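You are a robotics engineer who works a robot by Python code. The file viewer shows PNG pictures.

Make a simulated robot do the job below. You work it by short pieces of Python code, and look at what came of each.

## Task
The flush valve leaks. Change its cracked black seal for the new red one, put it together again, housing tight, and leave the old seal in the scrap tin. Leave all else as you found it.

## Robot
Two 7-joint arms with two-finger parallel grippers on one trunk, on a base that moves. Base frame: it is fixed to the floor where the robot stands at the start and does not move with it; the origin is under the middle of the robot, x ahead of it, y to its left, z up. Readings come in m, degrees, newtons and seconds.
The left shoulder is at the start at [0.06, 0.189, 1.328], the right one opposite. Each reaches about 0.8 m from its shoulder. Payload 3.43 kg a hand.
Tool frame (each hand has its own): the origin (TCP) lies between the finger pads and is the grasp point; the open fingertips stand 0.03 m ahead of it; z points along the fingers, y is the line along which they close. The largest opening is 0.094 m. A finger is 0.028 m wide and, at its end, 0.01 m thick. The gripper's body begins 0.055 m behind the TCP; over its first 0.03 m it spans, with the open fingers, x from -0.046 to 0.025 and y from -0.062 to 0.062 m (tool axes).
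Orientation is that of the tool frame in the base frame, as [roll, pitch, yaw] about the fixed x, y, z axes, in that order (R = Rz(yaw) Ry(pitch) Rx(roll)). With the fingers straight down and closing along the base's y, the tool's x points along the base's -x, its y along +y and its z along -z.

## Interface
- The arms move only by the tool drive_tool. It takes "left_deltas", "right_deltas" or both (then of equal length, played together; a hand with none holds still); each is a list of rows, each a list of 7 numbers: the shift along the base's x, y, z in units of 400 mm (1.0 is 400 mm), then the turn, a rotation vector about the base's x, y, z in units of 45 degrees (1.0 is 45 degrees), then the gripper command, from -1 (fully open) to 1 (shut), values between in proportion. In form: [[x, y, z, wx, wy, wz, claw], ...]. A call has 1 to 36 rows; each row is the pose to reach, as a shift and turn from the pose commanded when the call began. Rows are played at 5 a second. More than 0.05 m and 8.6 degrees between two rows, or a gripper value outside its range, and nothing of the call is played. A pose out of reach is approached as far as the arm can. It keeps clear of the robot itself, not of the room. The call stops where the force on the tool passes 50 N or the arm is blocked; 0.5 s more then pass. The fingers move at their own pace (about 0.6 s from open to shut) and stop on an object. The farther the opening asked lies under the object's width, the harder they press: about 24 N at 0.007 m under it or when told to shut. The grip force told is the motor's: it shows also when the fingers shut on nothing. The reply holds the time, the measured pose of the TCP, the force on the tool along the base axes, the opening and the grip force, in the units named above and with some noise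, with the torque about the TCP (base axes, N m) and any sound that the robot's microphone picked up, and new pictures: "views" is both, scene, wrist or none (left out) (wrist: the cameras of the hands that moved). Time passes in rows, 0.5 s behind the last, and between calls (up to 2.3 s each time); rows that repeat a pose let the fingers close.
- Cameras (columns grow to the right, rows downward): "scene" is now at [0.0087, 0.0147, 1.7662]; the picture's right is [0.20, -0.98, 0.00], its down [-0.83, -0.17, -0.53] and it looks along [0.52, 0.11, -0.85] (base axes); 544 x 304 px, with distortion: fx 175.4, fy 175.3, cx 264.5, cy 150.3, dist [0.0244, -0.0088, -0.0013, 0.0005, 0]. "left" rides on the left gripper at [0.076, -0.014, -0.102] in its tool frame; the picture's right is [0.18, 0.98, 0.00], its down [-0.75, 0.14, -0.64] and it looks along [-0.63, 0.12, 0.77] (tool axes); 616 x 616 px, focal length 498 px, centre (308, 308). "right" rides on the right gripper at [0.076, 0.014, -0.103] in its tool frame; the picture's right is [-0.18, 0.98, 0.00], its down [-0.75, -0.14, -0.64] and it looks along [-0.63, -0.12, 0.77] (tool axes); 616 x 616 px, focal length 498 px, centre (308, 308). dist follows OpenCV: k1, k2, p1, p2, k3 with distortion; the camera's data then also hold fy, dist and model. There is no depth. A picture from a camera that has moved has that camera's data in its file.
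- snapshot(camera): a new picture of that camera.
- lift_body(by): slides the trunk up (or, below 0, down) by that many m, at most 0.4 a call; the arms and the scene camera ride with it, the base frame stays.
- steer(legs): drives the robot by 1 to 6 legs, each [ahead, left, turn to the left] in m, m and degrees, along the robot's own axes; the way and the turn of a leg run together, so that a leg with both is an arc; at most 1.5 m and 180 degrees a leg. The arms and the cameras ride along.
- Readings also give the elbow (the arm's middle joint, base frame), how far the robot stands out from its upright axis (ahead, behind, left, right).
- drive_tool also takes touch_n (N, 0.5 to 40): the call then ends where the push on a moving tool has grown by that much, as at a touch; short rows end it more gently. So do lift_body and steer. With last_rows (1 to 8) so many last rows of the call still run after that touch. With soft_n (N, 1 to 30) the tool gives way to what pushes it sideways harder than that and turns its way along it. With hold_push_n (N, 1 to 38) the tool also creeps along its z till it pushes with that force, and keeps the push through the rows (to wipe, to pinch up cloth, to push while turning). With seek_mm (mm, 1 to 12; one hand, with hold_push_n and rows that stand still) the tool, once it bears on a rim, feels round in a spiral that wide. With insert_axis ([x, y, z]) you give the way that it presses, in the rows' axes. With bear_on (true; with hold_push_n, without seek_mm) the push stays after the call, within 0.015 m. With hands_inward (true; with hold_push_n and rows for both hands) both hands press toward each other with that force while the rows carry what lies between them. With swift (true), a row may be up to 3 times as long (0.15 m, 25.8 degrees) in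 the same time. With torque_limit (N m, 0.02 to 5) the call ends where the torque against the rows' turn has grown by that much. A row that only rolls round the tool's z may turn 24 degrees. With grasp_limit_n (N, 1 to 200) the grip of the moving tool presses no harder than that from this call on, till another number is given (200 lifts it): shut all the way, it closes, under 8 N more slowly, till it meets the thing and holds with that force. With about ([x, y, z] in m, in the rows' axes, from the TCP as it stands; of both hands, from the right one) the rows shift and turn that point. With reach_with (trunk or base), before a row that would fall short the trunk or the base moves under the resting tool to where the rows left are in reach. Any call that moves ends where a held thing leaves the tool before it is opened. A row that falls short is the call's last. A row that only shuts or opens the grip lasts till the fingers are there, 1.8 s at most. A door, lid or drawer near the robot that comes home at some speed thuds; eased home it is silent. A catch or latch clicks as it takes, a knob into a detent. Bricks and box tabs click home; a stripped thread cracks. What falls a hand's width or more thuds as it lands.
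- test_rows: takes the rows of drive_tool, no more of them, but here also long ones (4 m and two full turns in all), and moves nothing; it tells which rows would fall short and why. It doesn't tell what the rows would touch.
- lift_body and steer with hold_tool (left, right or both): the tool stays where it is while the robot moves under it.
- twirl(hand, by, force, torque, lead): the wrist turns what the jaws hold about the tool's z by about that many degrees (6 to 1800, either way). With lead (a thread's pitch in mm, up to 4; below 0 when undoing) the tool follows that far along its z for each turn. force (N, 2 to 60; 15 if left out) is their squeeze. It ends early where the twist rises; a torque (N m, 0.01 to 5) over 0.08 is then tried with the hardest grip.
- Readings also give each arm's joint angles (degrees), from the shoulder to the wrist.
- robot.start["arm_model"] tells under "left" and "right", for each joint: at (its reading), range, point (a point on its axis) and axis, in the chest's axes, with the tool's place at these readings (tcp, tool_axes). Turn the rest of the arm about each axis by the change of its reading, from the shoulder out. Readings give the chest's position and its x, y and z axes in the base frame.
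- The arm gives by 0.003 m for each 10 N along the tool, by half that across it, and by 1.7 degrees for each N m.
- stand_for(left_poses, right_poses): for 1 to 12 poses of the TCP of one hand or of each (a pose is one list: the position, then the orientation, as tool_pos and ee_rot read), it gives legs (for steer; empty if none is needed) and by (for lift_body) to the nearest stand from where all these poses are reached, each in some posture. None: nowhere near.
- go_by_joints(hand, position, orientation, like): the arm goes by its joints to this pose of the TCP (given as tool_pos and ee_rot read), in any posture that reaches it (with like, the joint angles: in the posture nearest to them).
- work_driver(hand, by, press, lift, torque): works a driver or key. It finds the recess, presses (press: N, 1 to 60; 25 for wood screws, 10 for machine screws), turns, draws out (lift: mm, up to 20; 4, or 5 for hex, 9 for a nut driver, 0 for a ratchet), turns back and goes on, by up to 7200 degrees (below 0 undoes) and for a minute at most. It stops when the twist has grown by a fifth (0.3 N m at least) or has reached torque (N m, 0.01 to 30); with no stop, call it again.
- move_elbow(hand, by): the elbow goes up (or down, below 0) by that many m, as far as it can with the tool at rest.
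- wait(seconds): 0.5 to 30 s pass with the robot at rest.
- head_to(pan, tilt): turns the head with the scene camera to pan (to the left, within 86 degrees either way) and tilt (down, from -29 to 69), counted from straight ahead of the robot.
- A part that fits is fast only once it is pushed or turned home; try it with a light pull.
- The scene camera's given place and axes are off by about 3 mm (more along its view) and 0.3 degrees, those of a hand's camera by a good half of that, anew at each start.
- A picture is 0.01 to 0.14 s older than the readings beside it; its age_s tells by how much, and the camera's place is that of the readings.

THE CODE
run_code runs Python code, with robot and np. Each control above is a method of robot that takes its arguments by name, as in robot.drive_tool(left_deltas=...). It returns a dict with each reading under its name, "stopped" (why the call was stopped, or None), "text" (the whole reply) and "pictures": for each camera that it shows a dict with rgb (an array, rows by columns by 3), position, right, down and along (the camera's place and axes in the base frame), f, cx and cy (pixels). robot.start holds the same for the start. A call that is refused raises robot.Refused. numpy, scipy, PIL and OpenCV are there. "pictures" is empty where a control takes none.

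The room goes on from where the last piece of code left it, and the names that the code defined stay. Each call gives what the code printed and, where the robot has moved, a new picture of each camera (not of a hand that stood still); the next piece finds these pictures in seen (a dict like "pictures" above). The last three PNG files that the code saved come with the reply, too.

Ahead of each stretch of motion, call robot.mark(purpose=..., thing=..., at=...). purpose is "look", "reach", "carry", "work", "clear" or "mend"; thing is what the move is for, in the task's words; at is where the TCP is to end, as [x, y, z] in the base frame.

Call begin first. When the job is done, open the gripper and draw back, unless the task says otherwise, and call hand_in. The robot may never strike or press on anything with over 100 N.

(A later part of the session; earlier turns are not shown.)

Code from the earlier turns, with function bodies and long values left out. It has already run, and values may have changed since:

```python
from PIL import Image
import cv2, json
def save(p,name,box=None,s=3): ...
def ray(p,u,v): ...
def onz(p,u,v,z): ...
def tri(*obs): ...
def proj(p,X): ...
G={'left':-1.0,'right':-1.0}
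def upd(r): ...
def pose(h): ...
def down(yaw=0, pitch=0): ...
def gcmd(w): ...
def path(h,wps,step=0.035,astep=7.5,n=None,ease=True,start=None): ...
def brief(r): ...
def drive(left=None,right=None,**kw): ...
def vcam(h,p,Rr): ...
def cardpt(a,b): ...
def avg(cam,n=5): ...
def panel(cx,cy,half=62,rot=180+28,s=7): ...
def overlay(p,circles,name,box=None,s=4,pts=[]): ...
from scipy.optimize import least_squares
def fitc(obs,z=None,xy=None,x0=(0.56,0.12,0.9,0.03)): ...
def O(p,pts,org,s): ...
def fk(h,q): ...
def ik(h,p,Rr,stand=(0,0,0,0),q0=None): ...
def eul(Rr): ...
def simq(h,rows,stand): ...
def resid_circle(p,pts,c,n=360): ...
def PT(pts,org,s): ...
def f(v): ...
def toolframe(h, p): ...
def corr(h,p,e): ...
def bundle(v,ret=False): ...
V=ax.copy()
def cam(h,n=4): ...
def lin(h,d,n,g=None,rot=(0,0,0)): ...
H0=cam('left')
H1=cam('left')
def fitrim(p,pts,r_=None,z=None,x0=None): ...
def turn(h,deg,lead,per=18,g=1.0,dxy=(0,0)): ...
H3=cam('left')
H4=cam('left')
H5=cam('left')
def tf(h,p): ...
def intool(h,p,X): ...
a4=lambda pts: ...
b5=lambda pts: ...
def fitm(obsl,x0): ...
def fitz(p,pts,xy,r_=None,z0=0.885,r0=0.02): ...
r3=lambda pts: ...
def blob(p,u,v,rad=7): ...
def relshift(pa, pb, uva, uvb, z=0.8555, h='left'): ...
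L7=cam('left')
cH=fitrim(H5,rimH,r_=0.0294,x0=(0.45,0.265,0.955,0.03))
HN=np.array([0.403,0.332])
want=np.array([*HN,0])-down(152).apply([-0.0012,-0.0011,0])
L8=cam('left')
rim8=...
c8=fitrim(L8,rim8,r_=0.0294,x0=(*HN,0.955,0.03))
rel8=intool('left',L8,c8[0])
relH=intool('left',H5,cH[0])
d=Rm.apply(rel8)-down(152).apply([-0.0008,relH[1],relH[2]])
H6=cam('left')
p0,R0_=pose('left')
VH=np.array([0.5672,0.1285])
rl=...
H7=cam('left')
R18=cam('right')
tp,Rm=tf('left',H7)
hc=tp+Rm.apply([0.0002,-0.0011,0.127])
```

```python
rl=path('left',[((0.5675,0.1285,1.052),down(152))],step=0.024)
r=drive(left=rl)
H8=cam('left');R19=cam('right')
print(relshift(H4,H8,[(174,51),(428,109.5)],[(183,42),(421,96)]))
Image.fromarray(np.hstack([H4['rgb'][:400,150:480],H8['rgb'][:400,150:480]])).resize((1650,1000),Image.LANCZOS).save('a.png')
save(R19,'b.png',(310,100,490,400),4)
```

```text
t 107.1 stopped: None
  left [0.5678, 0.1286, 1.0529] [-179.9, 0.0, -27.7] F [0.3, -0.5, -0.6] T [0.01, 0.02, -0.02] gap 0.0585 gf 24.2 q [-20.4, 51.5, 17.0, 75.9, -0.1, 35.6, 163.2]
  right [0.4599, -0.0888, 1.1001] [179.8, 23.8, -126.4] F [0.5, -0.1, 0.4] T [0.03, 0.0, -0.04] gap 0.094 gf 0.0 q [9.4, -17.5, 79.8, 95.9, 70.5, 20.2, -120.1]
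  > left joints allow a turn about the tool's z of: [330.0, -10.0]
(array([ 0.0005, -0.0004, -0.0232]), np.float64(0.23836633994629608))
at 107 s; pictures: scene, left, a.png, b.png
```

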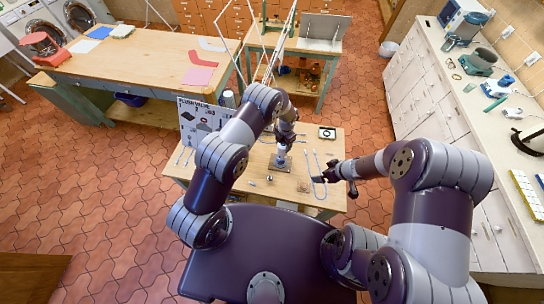

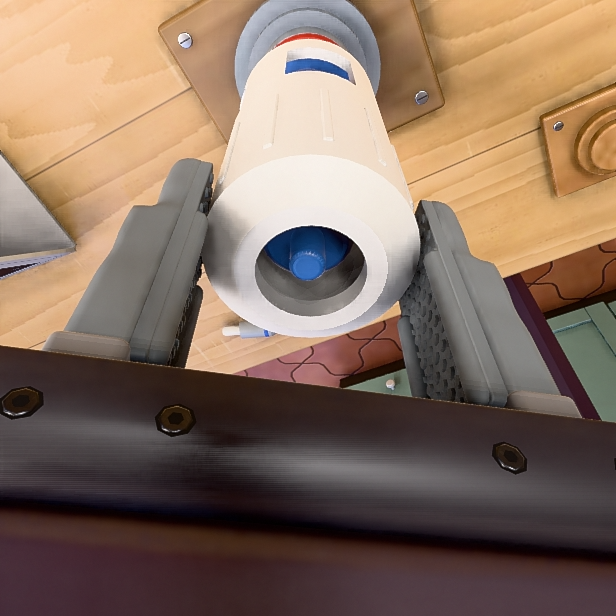

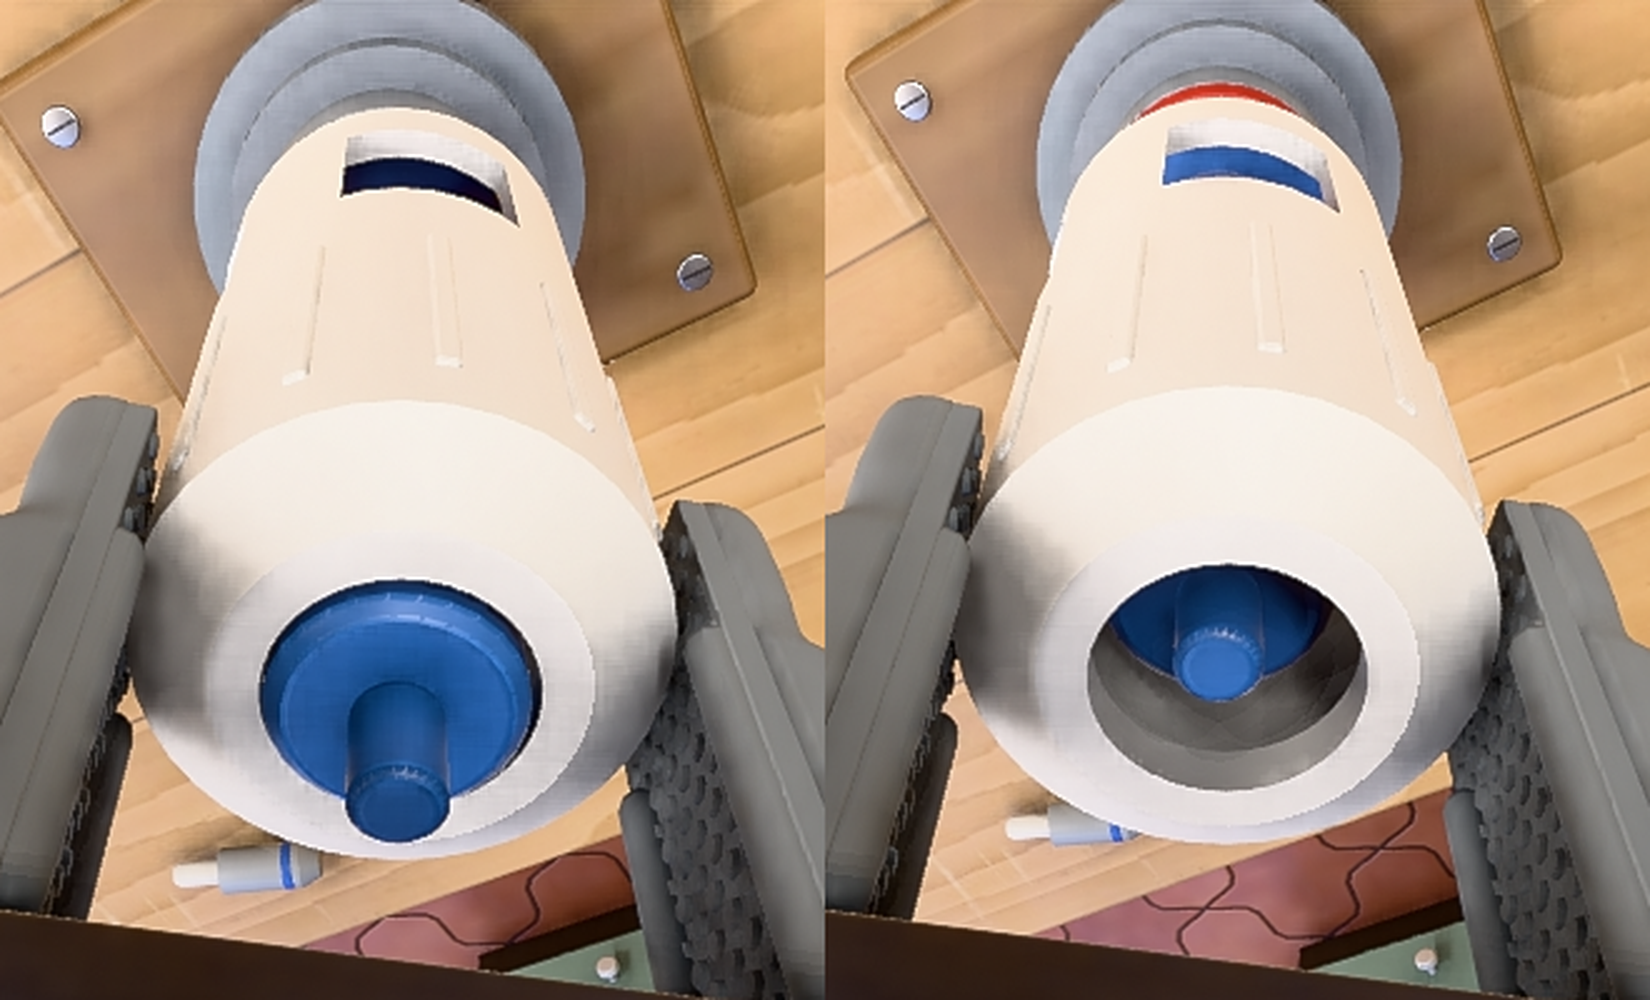

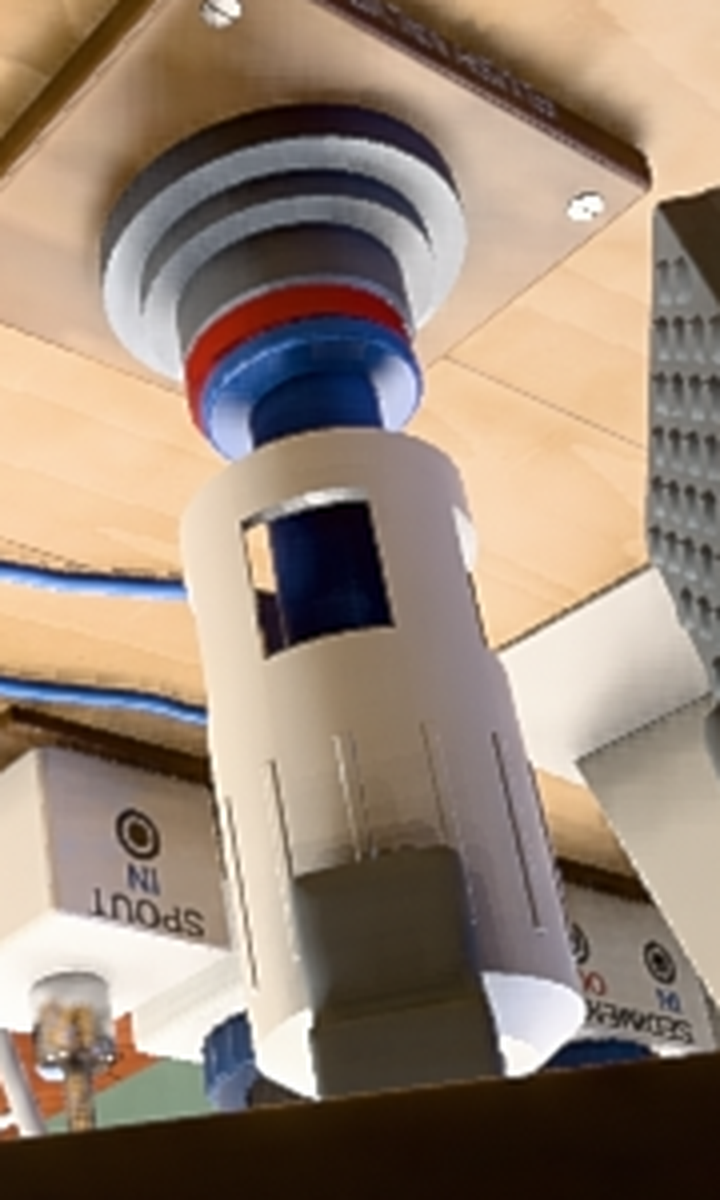

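```python
g=G['left']
zs=list(np.arange(0.005,0.046,0.005))+[0.048,0.051,0.054,0.057,0.06]
rows=[[-0.0006/.4,0.0008/.4,-float(z)/.4,0,0,0,g] for z in zs]
r=drive(left=rows,touch_n=6)
H9=cam('left');R20=cam('right');print(tf('left',H9)[0])
Image.fromarray(np.hstack([H3['rgb'][:400,150:480],H9['rgb'][:400,150:480]])).resize((1650,1000),Image.LANCZOS).save('a.png')
save(R20,'b.png',(310,100,490,400),4)
```

```text
t 109.3 stopped: stopped in row 9 (left hand): the force on the tool changed by as much as was asked; the commanded pose now lies on the row's line, as far along as the tool got
  left [0.5661, 0.1308, 1.0186] [180.0, 0.2, -27.9] F [0.1, 0.7, 1.1] T [0.04, 0.04, -0.02] gap 0.0585 gf 23.8 q [-20.2, 55.7, 17.8, 73.5, -0.2, 33.1, 162.9]
  right [0.4601, -0.0887, 1.1] [179.8, 23.8, -126.4] F [0.2, -0.4, 0.2] T [-0.02, -0.01, 0.0] gap 0.094 gf 0.1 q [9.4, -17.4, 79.7, 95.9, 70.4, 20.2, -120.1]
  > left joints allow a turn about the tool's z of: [330.0, -10.0]
  > stopped in row 9 (left hand): the force on the tool changed by as much as was asked; the commanded pose now lies on the row's line, as far along as the tool got
[0.5659 0.1291 1.0188]
at 109 s; pictures: scene, left, a.png, b.png
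```

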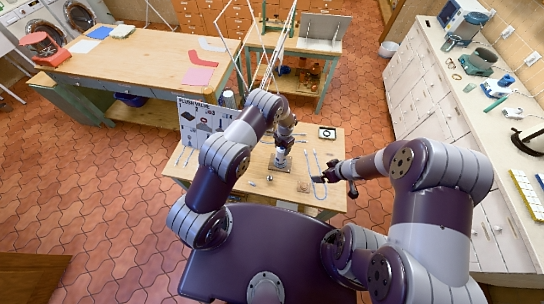

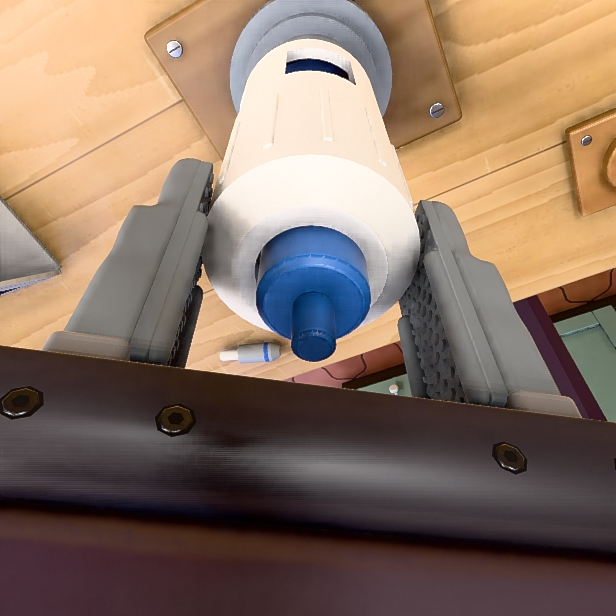

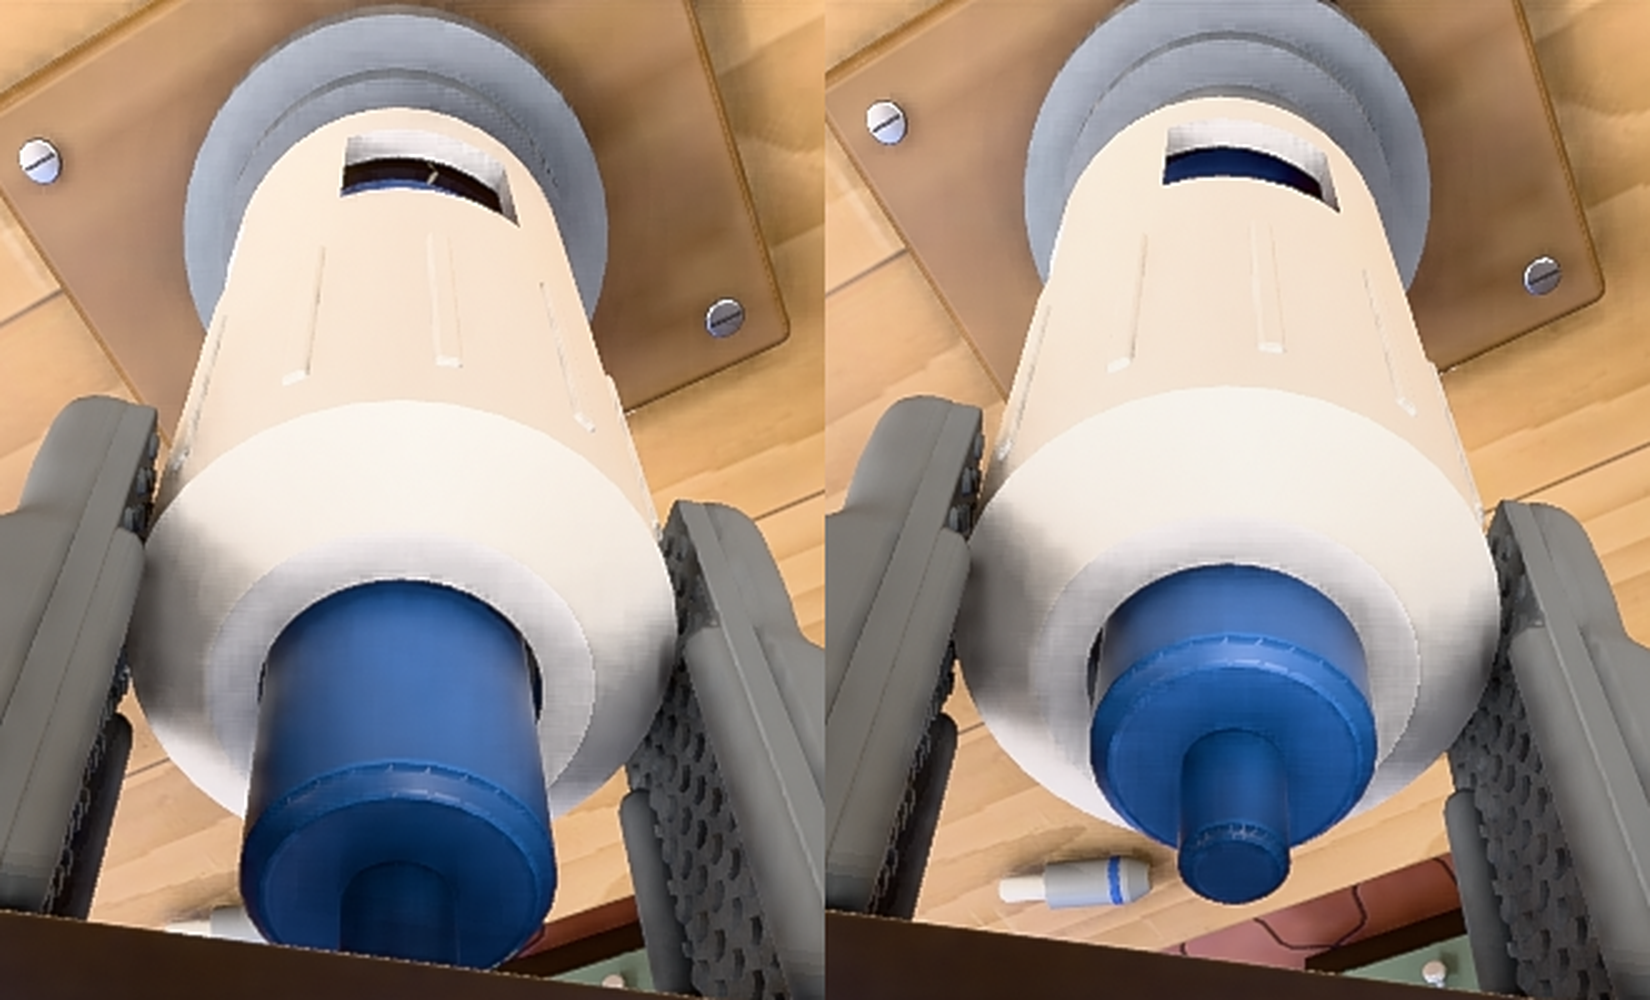

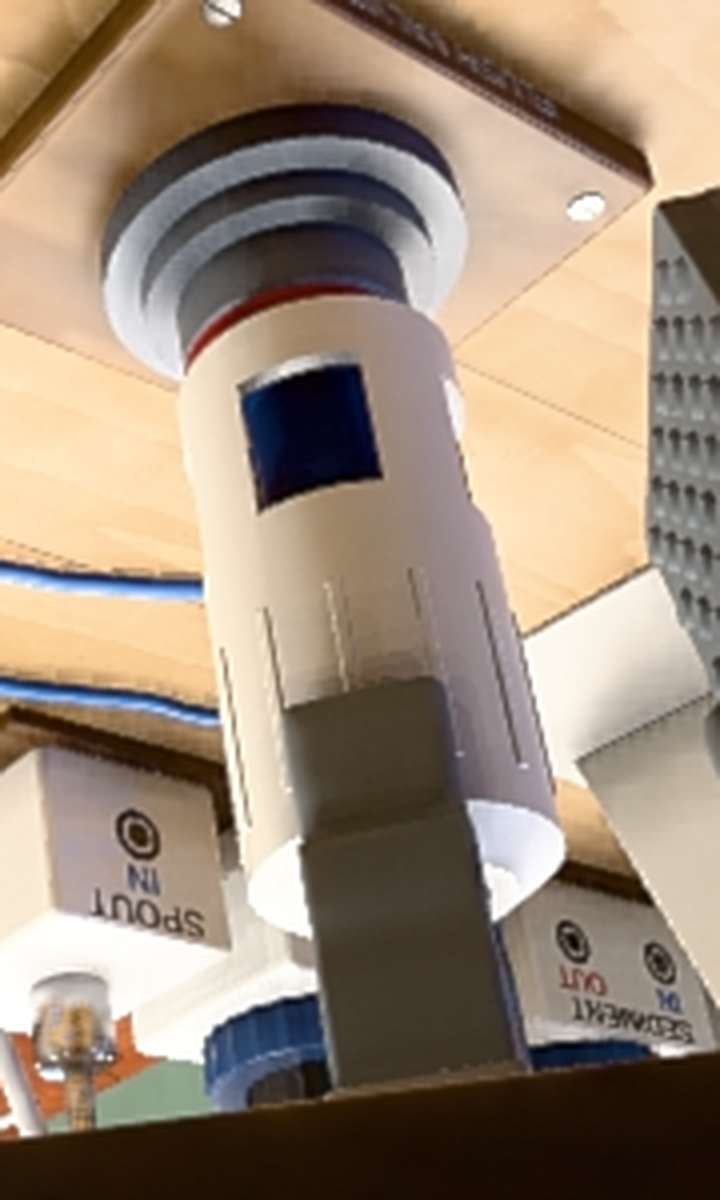

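```python
print(relshift(H3,H9,[(166,64.5),(439.5,127.5)],[(174.5,48.5),(436.5,110)]),relshift(H4,H9,[(174,51),(428,109.5)],[(174.5,48.5),(436.5,110)]))
g=G['left']
dx,dy=0.0012,-0.0016
rows=[[dx/2/.4,dy/2/.4,0.0005/.4,0,0,0,g],[dx/.4,dy/.4,0.0,0,0,0,g]]+[[dx/.4,dy/.4,-z/.4,0,0,0,g] for z in(0.002,0.004,0.007,0.010,0.013,0.016,0.019,0.022,0.025)]
robot.mark(purpose='mend',thing='flush valve housing',at=[0.5673,0.129,1.0])
r=drive(left=rows,touch_n=6)
H10=cam('left');R21=cam('right');print(tf('left',H10)[0])
Image.fromarray(np.hstack([H3['rgb'][:400,150:480],H10['rgb'][:400,150:480]])).resize((1650,1000),Image.LANCZOS).save('a.png')
save(R21,'b.png',(310,100,490,400),4)
```

```text
(array([ 0.0022, -0.0023, -0.0162]), np.float64(0.02357017136334605)) (array([ 0.002 , -0.0029,  0.0093]), np.float64(0.16856926871226108))
t 112.0 stopped: stopped in row 11 (left hand): the force on the tool changed by as much as was asked; the commanded pose now lies on the row's line, as far along as the tool got
  left [0.569, 0.1294, 0.9985] [180.0, 0.1, -27.7] F [0.9, 1.8, -0.8] T [0.01, -0.01, -0.01] gap 0.0585 gf 24.0 q [-20.3, 59.0, 18.1, 71.1, -0.2, 31.8, 163.0]
  right [0.4598, -0.0883, 1.1002] [179.8, 23.8, -126.4] F [0.1, 0.0, 0.0] T [0.03, -0.01, -0.04] gap 0.094 gf 0.0 q [9.4, -17.4, 79.7, 95.9, 70.4, 20.2, -120.1]
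  > left joints allow a turn about the tool's z of: [330.0, -10.0]
  > stopped in row 11 (left hand): the force on the tool changed by as much as was asked; the commanded pose now lies on the row's line, as far along as the tool got
[0.5673 0.1277 0.9971]
at 112 s; pictures: scene, left, a.png, b.png
```

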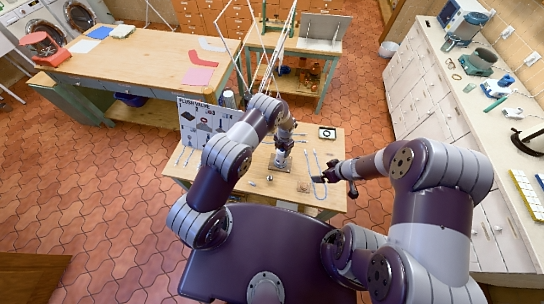

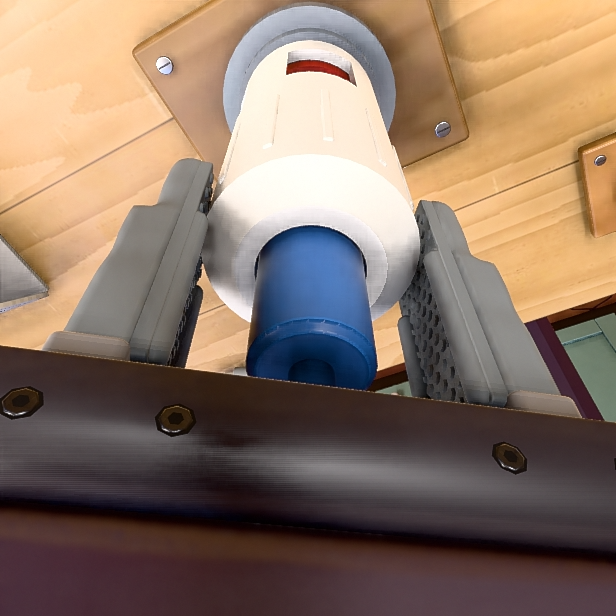

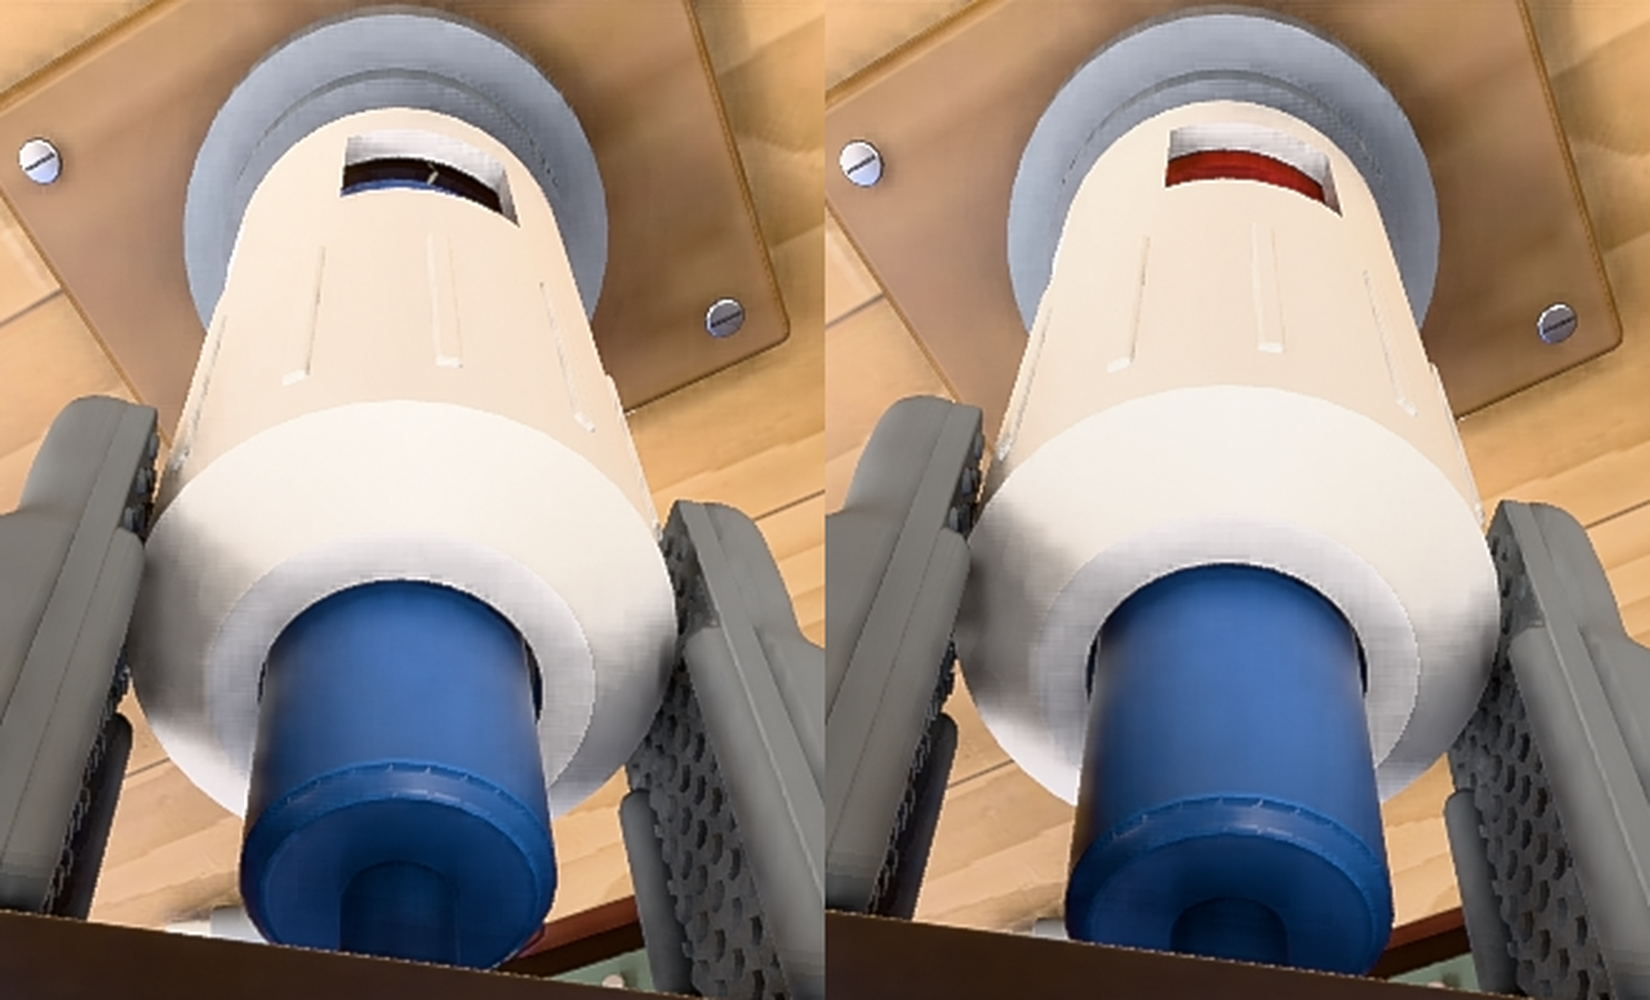

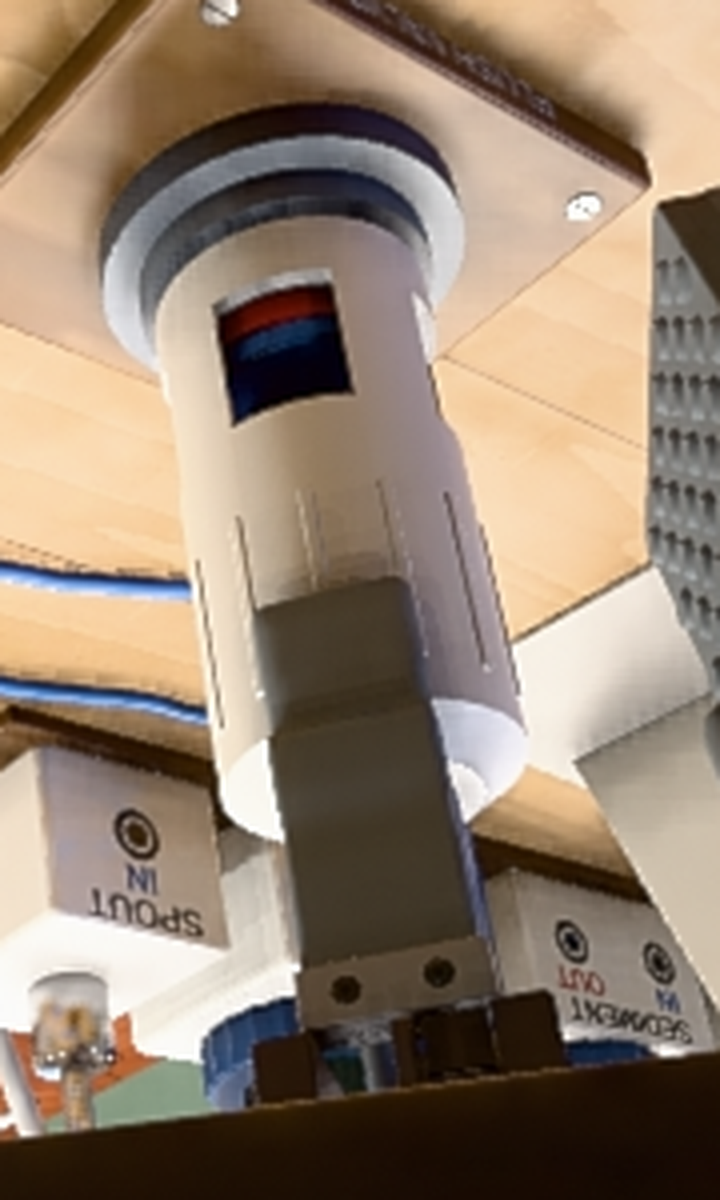

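```python
angs=[4,12]+list(np.arange(24,325,12))
rows=[[0,0,0,0,0,-float(a)/45,1.0] for a in angs]
robot.mark(purpose='work',thing='flush valve housing',at=[0.568,0.129,0.994])
r=drive(left=rows,hold_push_n=5,torque_limit=0.6)
H11=cam('left');R22=cam('right');print(tf('left',H11)[0])
save(R22,'b.png',(310,100,490,400),4)
```

```text
t 114.7 stopped: stopped in row 11 (left hand): the torque grew by the amount asked; the commanded pose is now the measured one
  left [0.5681, 0.1291, 0.9948] [-179.8, -0.4, -129.3] F [-3.6, -1.3, 0.1] T [-0.17, 0.0, -0.28] gap 0.0584 gf 24.5 q [-20.1, 59.1, 19.0, 70.1, 0.5, 31.7, 60.8]
  right [0.4596, -0.0891, 1.1002] [179.8, 23.9, -126.4] F [-0.1, 0.3, 0.2] T [-0.04, -0.02, 0.02] gap 0.094 gf 0.1 q [9.4, -17.3, 79.7, 95.9, 70.4, 20.2, -120.1]
  > left joints allow a turn about the tool's z of: [230.0, -110.0]
  > stopped in row 11 (left hand): the torque grew by the amount asked; the commanded pose is now the measured one
[0.5662 0.1293 0.9942]
at 115 s; pictures: scene, left, b.png
```

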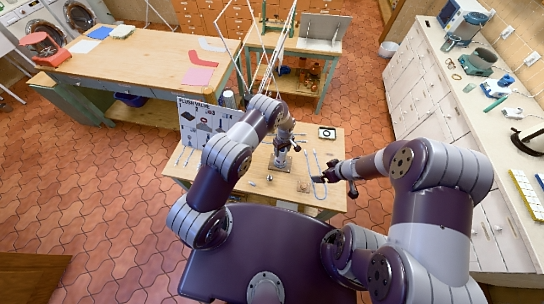

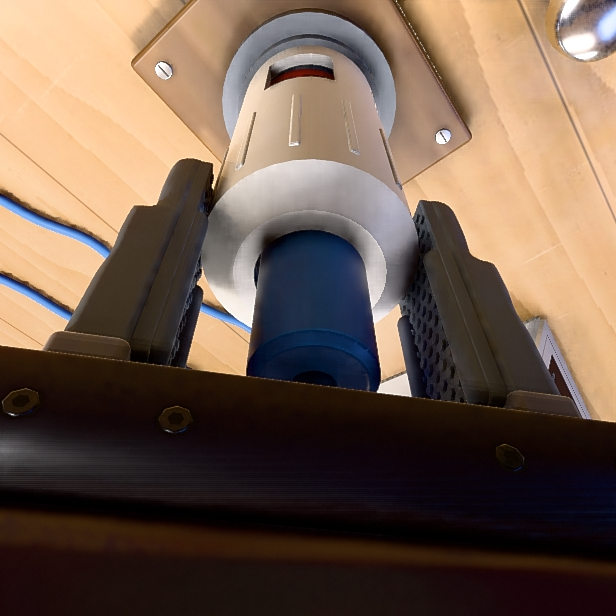

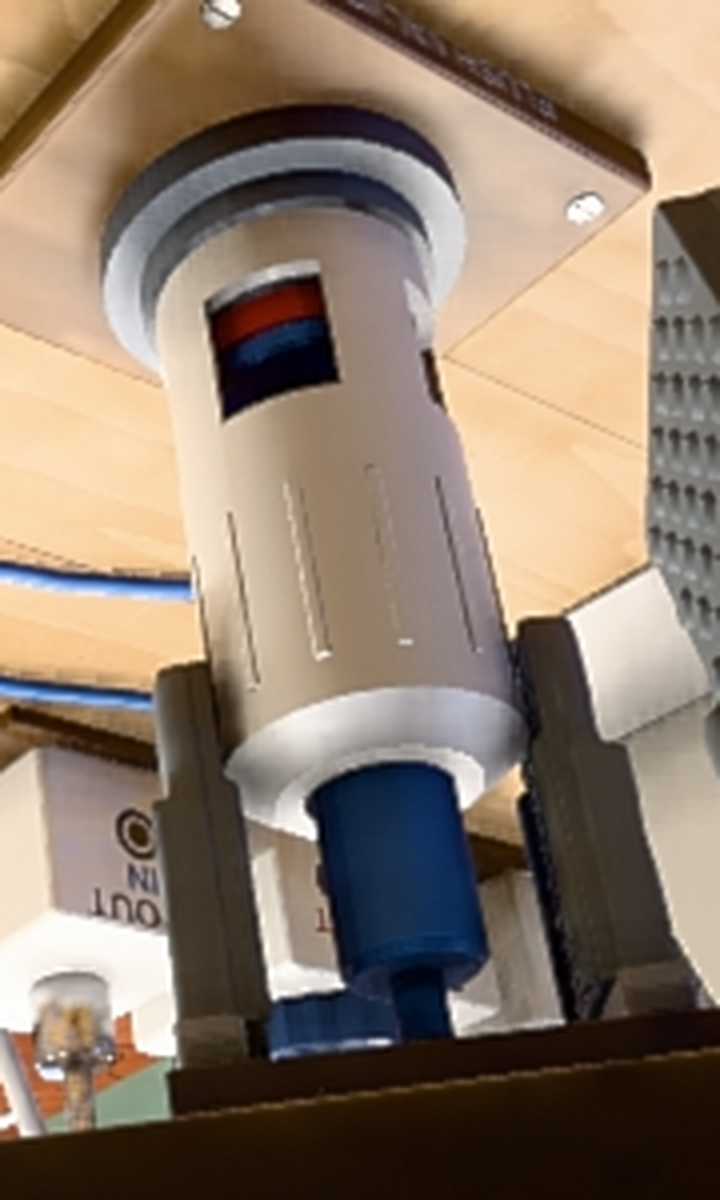

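```python
from scipy.ndimage import map_coordinates,gaussian_filter
def edgepts(p,c,angs,w=3.0):
    im=p['rgb'].astype(float);out=[]
    for t in np.radians(angs):
        X=lambda r_:np.array([c[0]+r_*np.cos(t),c[1]+r_*np.sin(t),c[2]])
        u=proj(p,X(c[3]));n=proj(p,X(c[3]*1.02))-u;n/=np.linalg.norm(n)
        s=np.arange(-w,w+.01,0.1);q=u+s[:,None]*n-0.5
        pr=np.stack([map_coordinates(im[...,k],[q[:,1],q[:,0]],order=3,mode='nearest') for k in range(3)],1)
        gr=np.linalg.norm(np.gradient(pr,axis=0),axis=1);i=gr.argmax()
        if 2<i<len(s)-3 and gr[i]>0.6: out.append(u+s[i]*n)
    return np.array(out)
def refine(p,c,angs,r_):
    for w in(4,2):
        pts=edgepts(p,c,angs,w)
        s=least_squares(lambda v:resid_circle(p,pts,(*v,r_),n=180),c[:3],x_scale=0.001,loss='soft_l1',f_scale=0.3);c=np.r_[s.x,r_]
    return c,pts,float(np.median(np.abs(s.fun)))
ims=[]
for nm,p,z0 in(('H0',H0,0),('H1',H1,0),('H10',H10,0),('H11',H11,0)):
    tp,Rm=tf('left',p);az=np.degrees(np.arctan2(*(p['position']-tp)[1::-1]))
    c0=np.r_[tp+Rm.apply([-0.001 if nm!='H10' else 0.0003,-0.0011,0.0093]),0.0294]
    cr,pr_,e1=refine(p,c0,az+np.r_[-60:61:5,-140:-110:5,112:140:5],0.0294)
    cf_,pf,e2=refine(p,np.r_[cr[:2],0.8635,0.0399],az+np.r_[-95:96:5],0.0399)
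    print(nm,'rim',cr,round(e1,2),'flange',cf_,round(e2,2),'diff',(cr-cf_)[:3])
    ims.append(overlay(p,[cr,cf_],None,(200,0,420,340),2))
Image.fromarray(np.hstack(ims)).save('a.png')
Image.fromarray(np.hstack([H0['rgb'][:120,210:410],H11['rgb'][:120,210:410]])).resize((1600,480),Image.LANCZOS).save('c.png')
```

```text
H0 rim [0.5694 0.1289 0.9864 0.0294] 0.13 flange [0.569  0.1288 0.8633 0.0399] 0.1 diff [0.0004 0.0001 0.1231]
H1 rim [0.5677 0.1294 0.9861 0.0294] 0.11 flange [0.5676 0.1289 0.8606 0.0399] 0.17 diff [0.0001 0.0005 0.1255]
H10 rim [0.5682 0.129  0.9872 0.0294] 0.14 flange [0.5676 0.1294 0.8608 0.0399] 0.13 diff [ 0.0006 -0.0004  0.1263]
H11 rim [0.568  0.129  0.9848 0.0294] 0.13 flange [0.5685 0.1293 0.8615 0.0399] 0.14 diff [-0.0004 -0.0003  0.1233]
at 115 s; pictures: a.png, c.png
```

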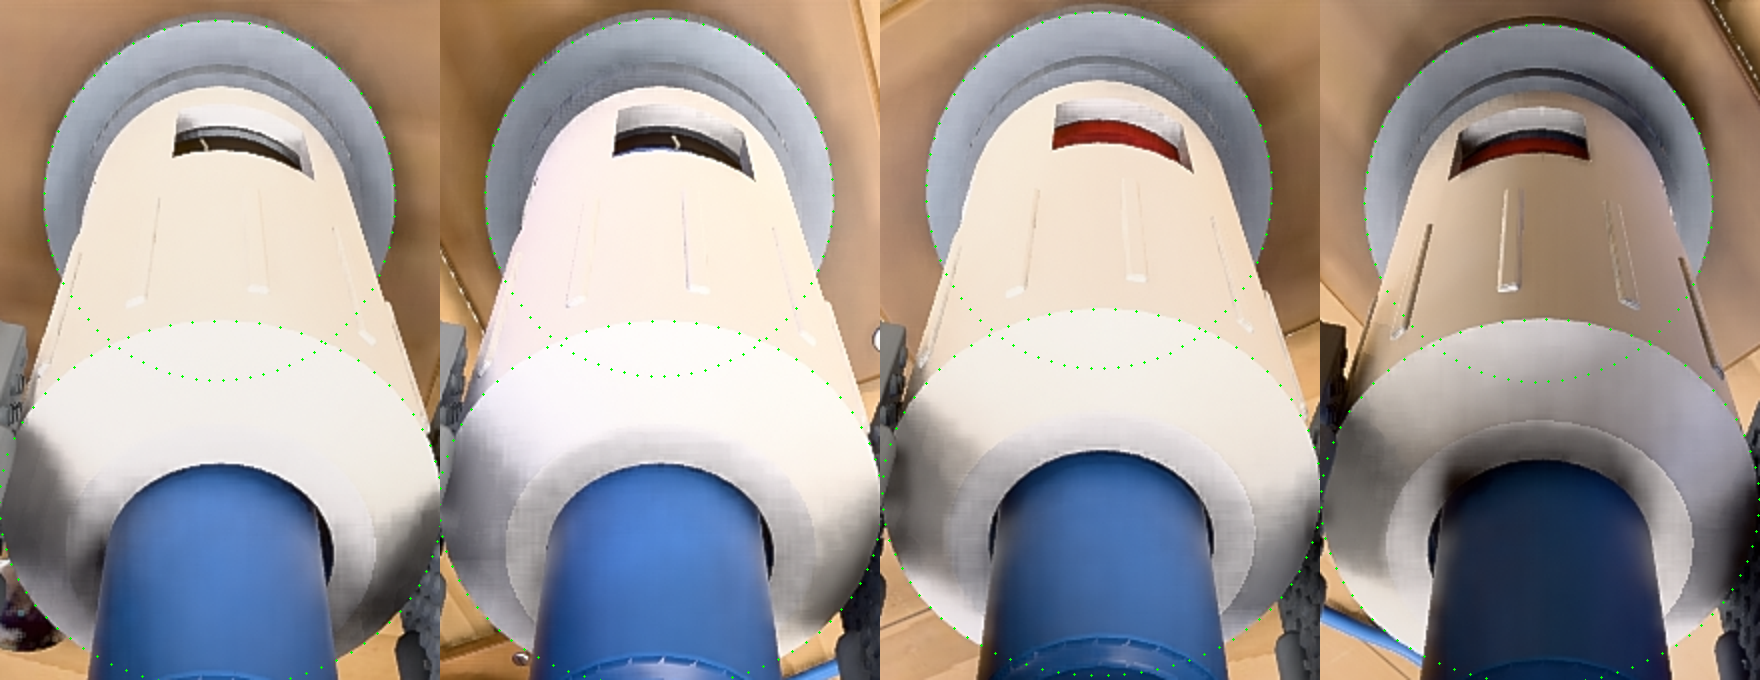

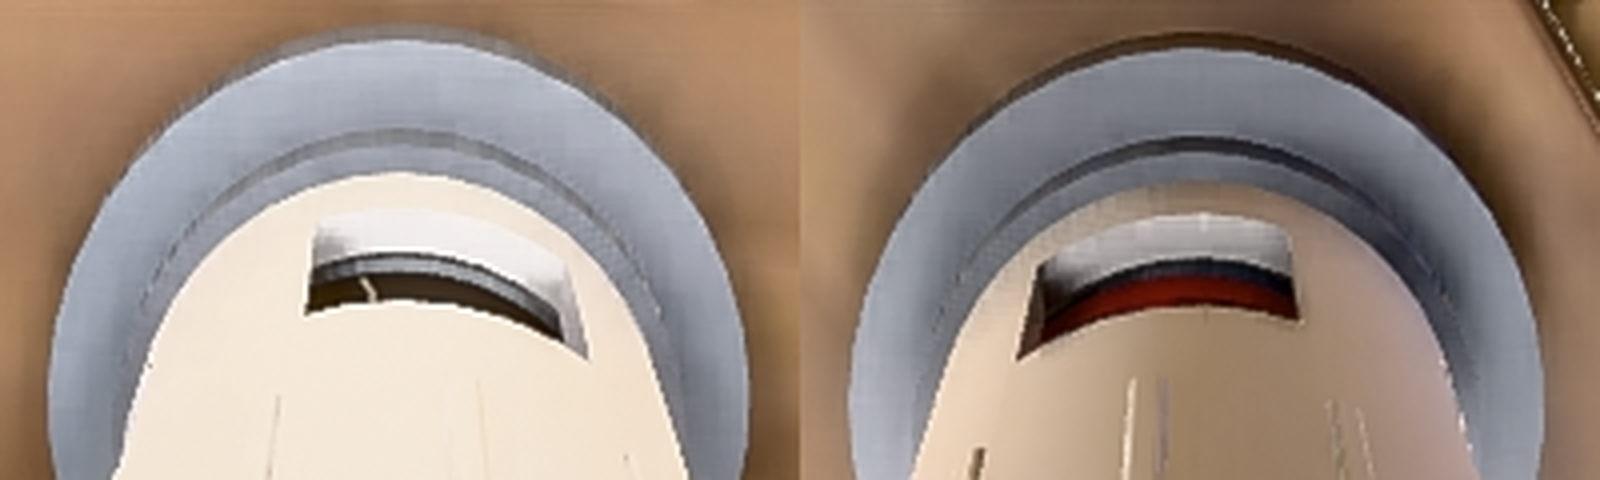

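```python
rows=[[0,0,0,0,0,-a/45,1.0] for a in(1.5,3,4.5,6,7.5,9)]
r=drive(left=rows,torque_limit=1.0)
H12=cam('left');R23=cam('right')
r=drive(left=lin('left',(0,0,0.005),4),touch_n=8)
H13=cam('left');R24=cam('right')
for nm,p in(('H12',H12),('H13',H13)):
    tp,Rm=tf('left',p);az=np.degrees(np.arctan2(*(p['position']-tp)[1::-1]))
    c0=np.r_[tp+Rm.apply([-0.001,-0.0011,0.0093]),0.0294]
    cr,pr_,e1=refine(p,c0,az+np.r_[-60:61:5,-140:-110:5,112:140:5],0.0294)
    cf_,pf,e2=refine(p,np.r_[cr[:2],0.8635,0.0399],az+np.r_[-95:96:5],0.0399)
    print(nm,'rim',cr,round(e1,2),'flange',cf_,round(e2,2),'diff',(cr-cf_)[:3])
Image.fromarray(np.hstack([q['rgb'][120:290,330:450] for q in(R22,R23,R24)])).resize((1800,850),Image.LANCZOS).save('b.png')
```

```text
t 116.1 stopped: None
  left [0.5684, 0.1296, 0.9947] [-179.8, -0.4, -136.1] F [-2.9, -0.8, -0.6] T [-0.05, 0.04, 0.82] gap 0.0587 gf 24.3 q [-20.0, 59.2, 19.0, 70.0, 0.7, 31.9, 53.7]
  right [0.4599, -0.0889, 1.1001] [179.8, 23.9, -126.4] F [0.4, 0.2, 0.0] T [0.0, 0.02, 0.06] gap 0.094 gf 0.1 q [9.4, -17.3, 79.7, 95.8, 70.4, 20.2, -120.0]
  > left joints allow a turn about the tool's z of: [220.0, -120.0]
t 117.5 stopped: stopped in row 4 (left hand): the force on the tool changed by as much as was asked; the commanded pose now lies on the row's line, as far along as the tool got
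  left [0.5685, 0.1296, 0.9947] [180.0, -0.3, -136.2] F [-2.2, -0.6, -0.4] T [-0.02, -0.03, 0.31] gap 0.0581 gf 23.9 q [-20.1, 59.2, 19.0, 70.0, 0.6, 32.0, 53.6]
  right [0.46, -0.0889, 1.1001] [179.8, 23.9, -126.4] F [-0.4, -0.1, 0.1] T [-0.03, 0.02, 0.02] gap 0.094 gf 0.0 q [9.4, -17.4, 79.8, 95.9, 70.5, 20.2, -120.1]
  > left joints allow a turn about the tool's z of: [220.0, -120.0]
  > stopped in row 4 (left hand): the force on the tool changed by as much as was asked; the commanded pose now lies on the row's line, as far along as the tool got
H12 rim [0.567  0.1289 0.9851 0.0294] 0.19 flange [0.5674 0.1292 0.8616 0.0399] 0.1 diff [-0.0004 -0.0003  0.1235]
H13 rim [0.5669 0.129  0.9851 0.0294] 0.12 flange [0.5674 0.1293 0.8613 0.0399] 0.1 diff [-0.0005 -0.0003  0.1238]
at 117 s; pictures: scene, left, b.png
```

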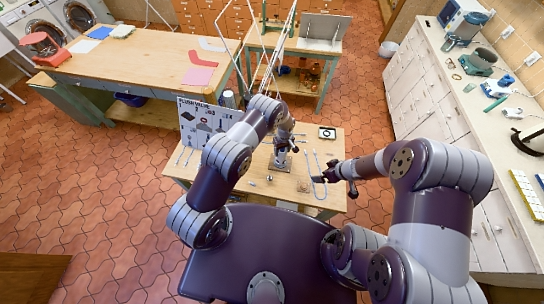

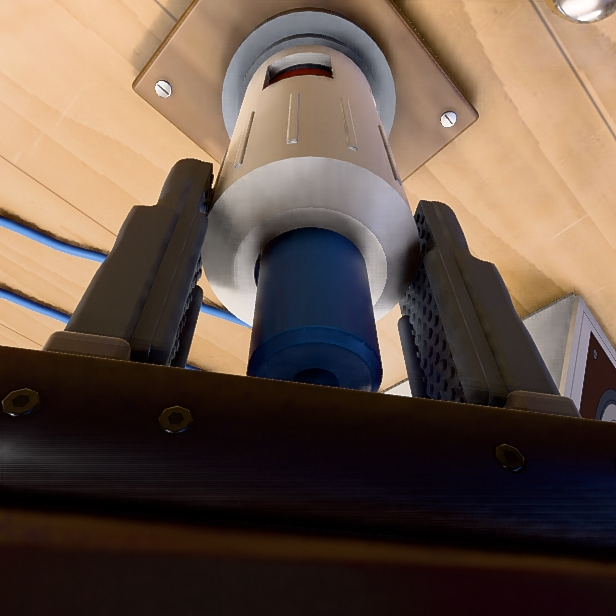

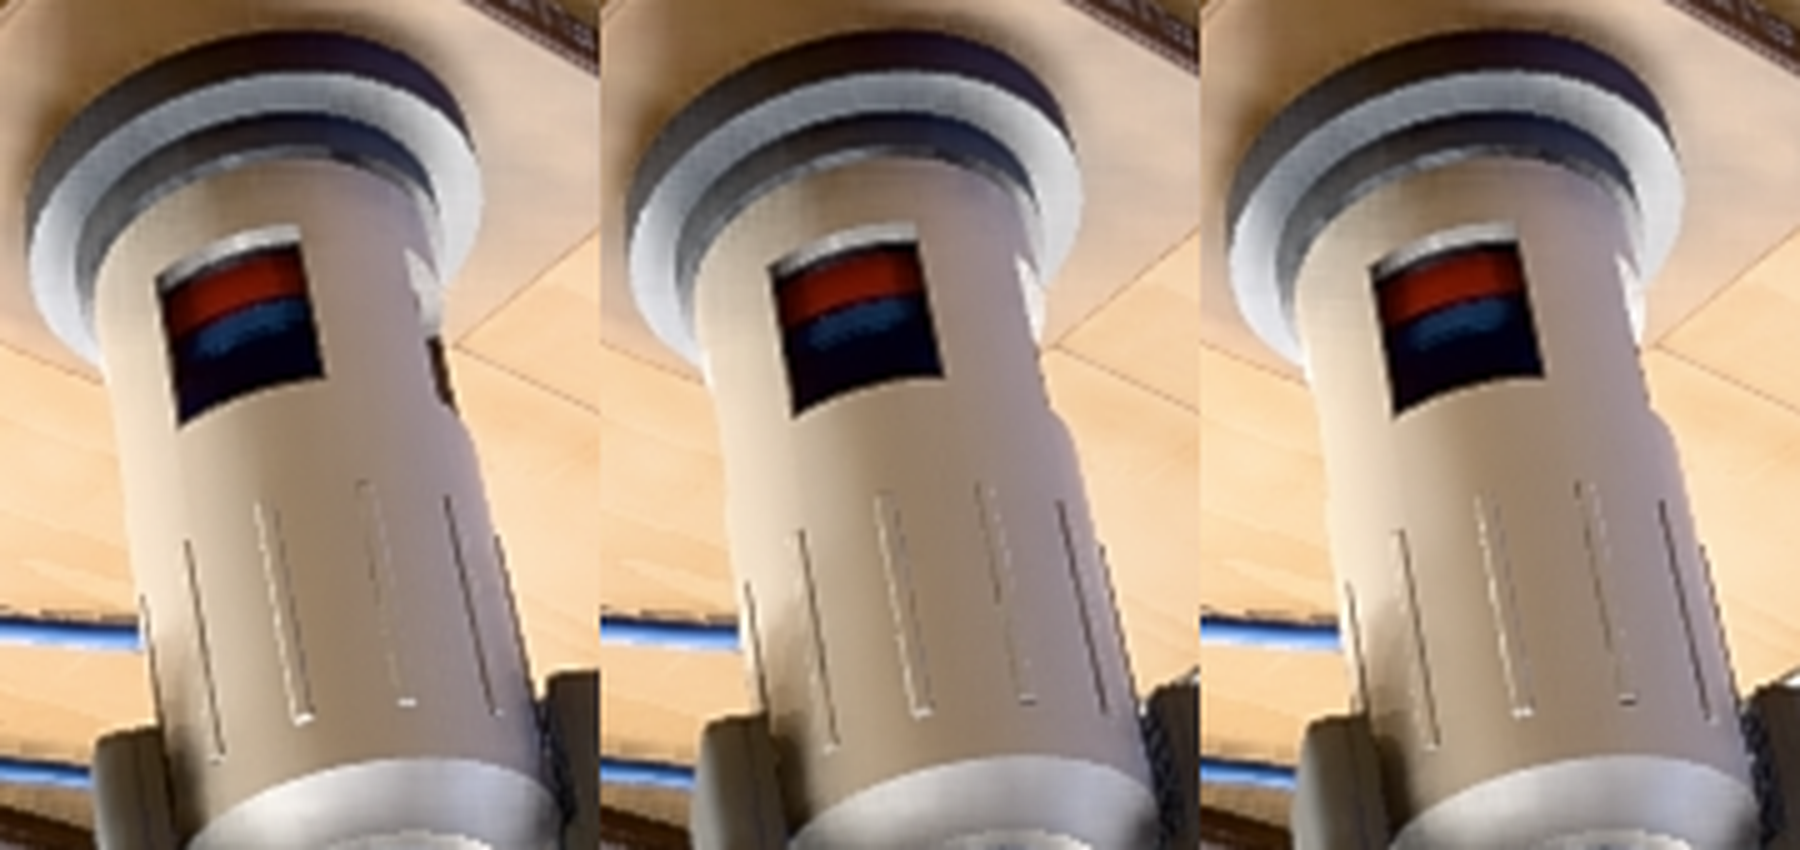

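```python
rows=[[0,0,-0.0005/.4,0,0,-a/45,1.0] for a in(1.5,3,4.5,6,7)]
r=drive(left=rows,torque_limit=1.3)
R25=cam('right',6);H14=cam('left')
Image.fromarray(np.hstack([q['rgb'][120:290,330:450] for q in(R22,R24,R25)])).resize((1800,850),Image.LANCZOS).save('b.png')
def shift(a,b,box):
    A=cv2.cvtColor(a['rgb'],cv2.COLOR_RGB2GRAY).astype(np.float32);B=cv2.cvtColor(b['rgb'],cv2.COLOR_RGB2GRAY).astype(np.float32)
    m=np.zeros(A.shape,np.uint8);m[box[1]:box[3],box[0]:box[2]]=1
    W=np.eye(2,3,dtype=np.float32);cv2.findTransformECC(A,B,W,cv2.MOTION_TRANSLATION,(3,100,1e-6),m,1);return W[:,2]
for a,b in((R22,R23),(R23,R24),(R24,R25)): print(shift(a,b,(358,162,402,208))-shift(a,b,(332,122,428,140)))
```

```text
t 118.7 stopped: None
  left [0.5683, 0.1296, 0.9947] [180.0, -0.1, -144.5] F [-0.5, 0.8, 0.1] T [-0.05, -0.01, 0.62] gap 0.0583 gf 24.5 q [-20.2, 59.0, 19.2, 70.1, 0.1, 31.7, 46.0]
  right [0.4601, -0.0888, 1.1] [179.8, 23.8, -126.4] F [-0.3, 0.0, -0.2] T [0.04, -0.02, 0.03] gap 0.094 gf 0.0 q [9.4, -17.4, 79.7, 95.9, 70.4, 20.2, -120.1]
  > left joints allow a turn about the tool's z of: [210.0, -120.0]
[ 2.9559 -1.1009]
[-0.0737 -0.0125]
[ 0.0418 -0.0075]
at 119 s; pictures: scene, left, b.png
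```

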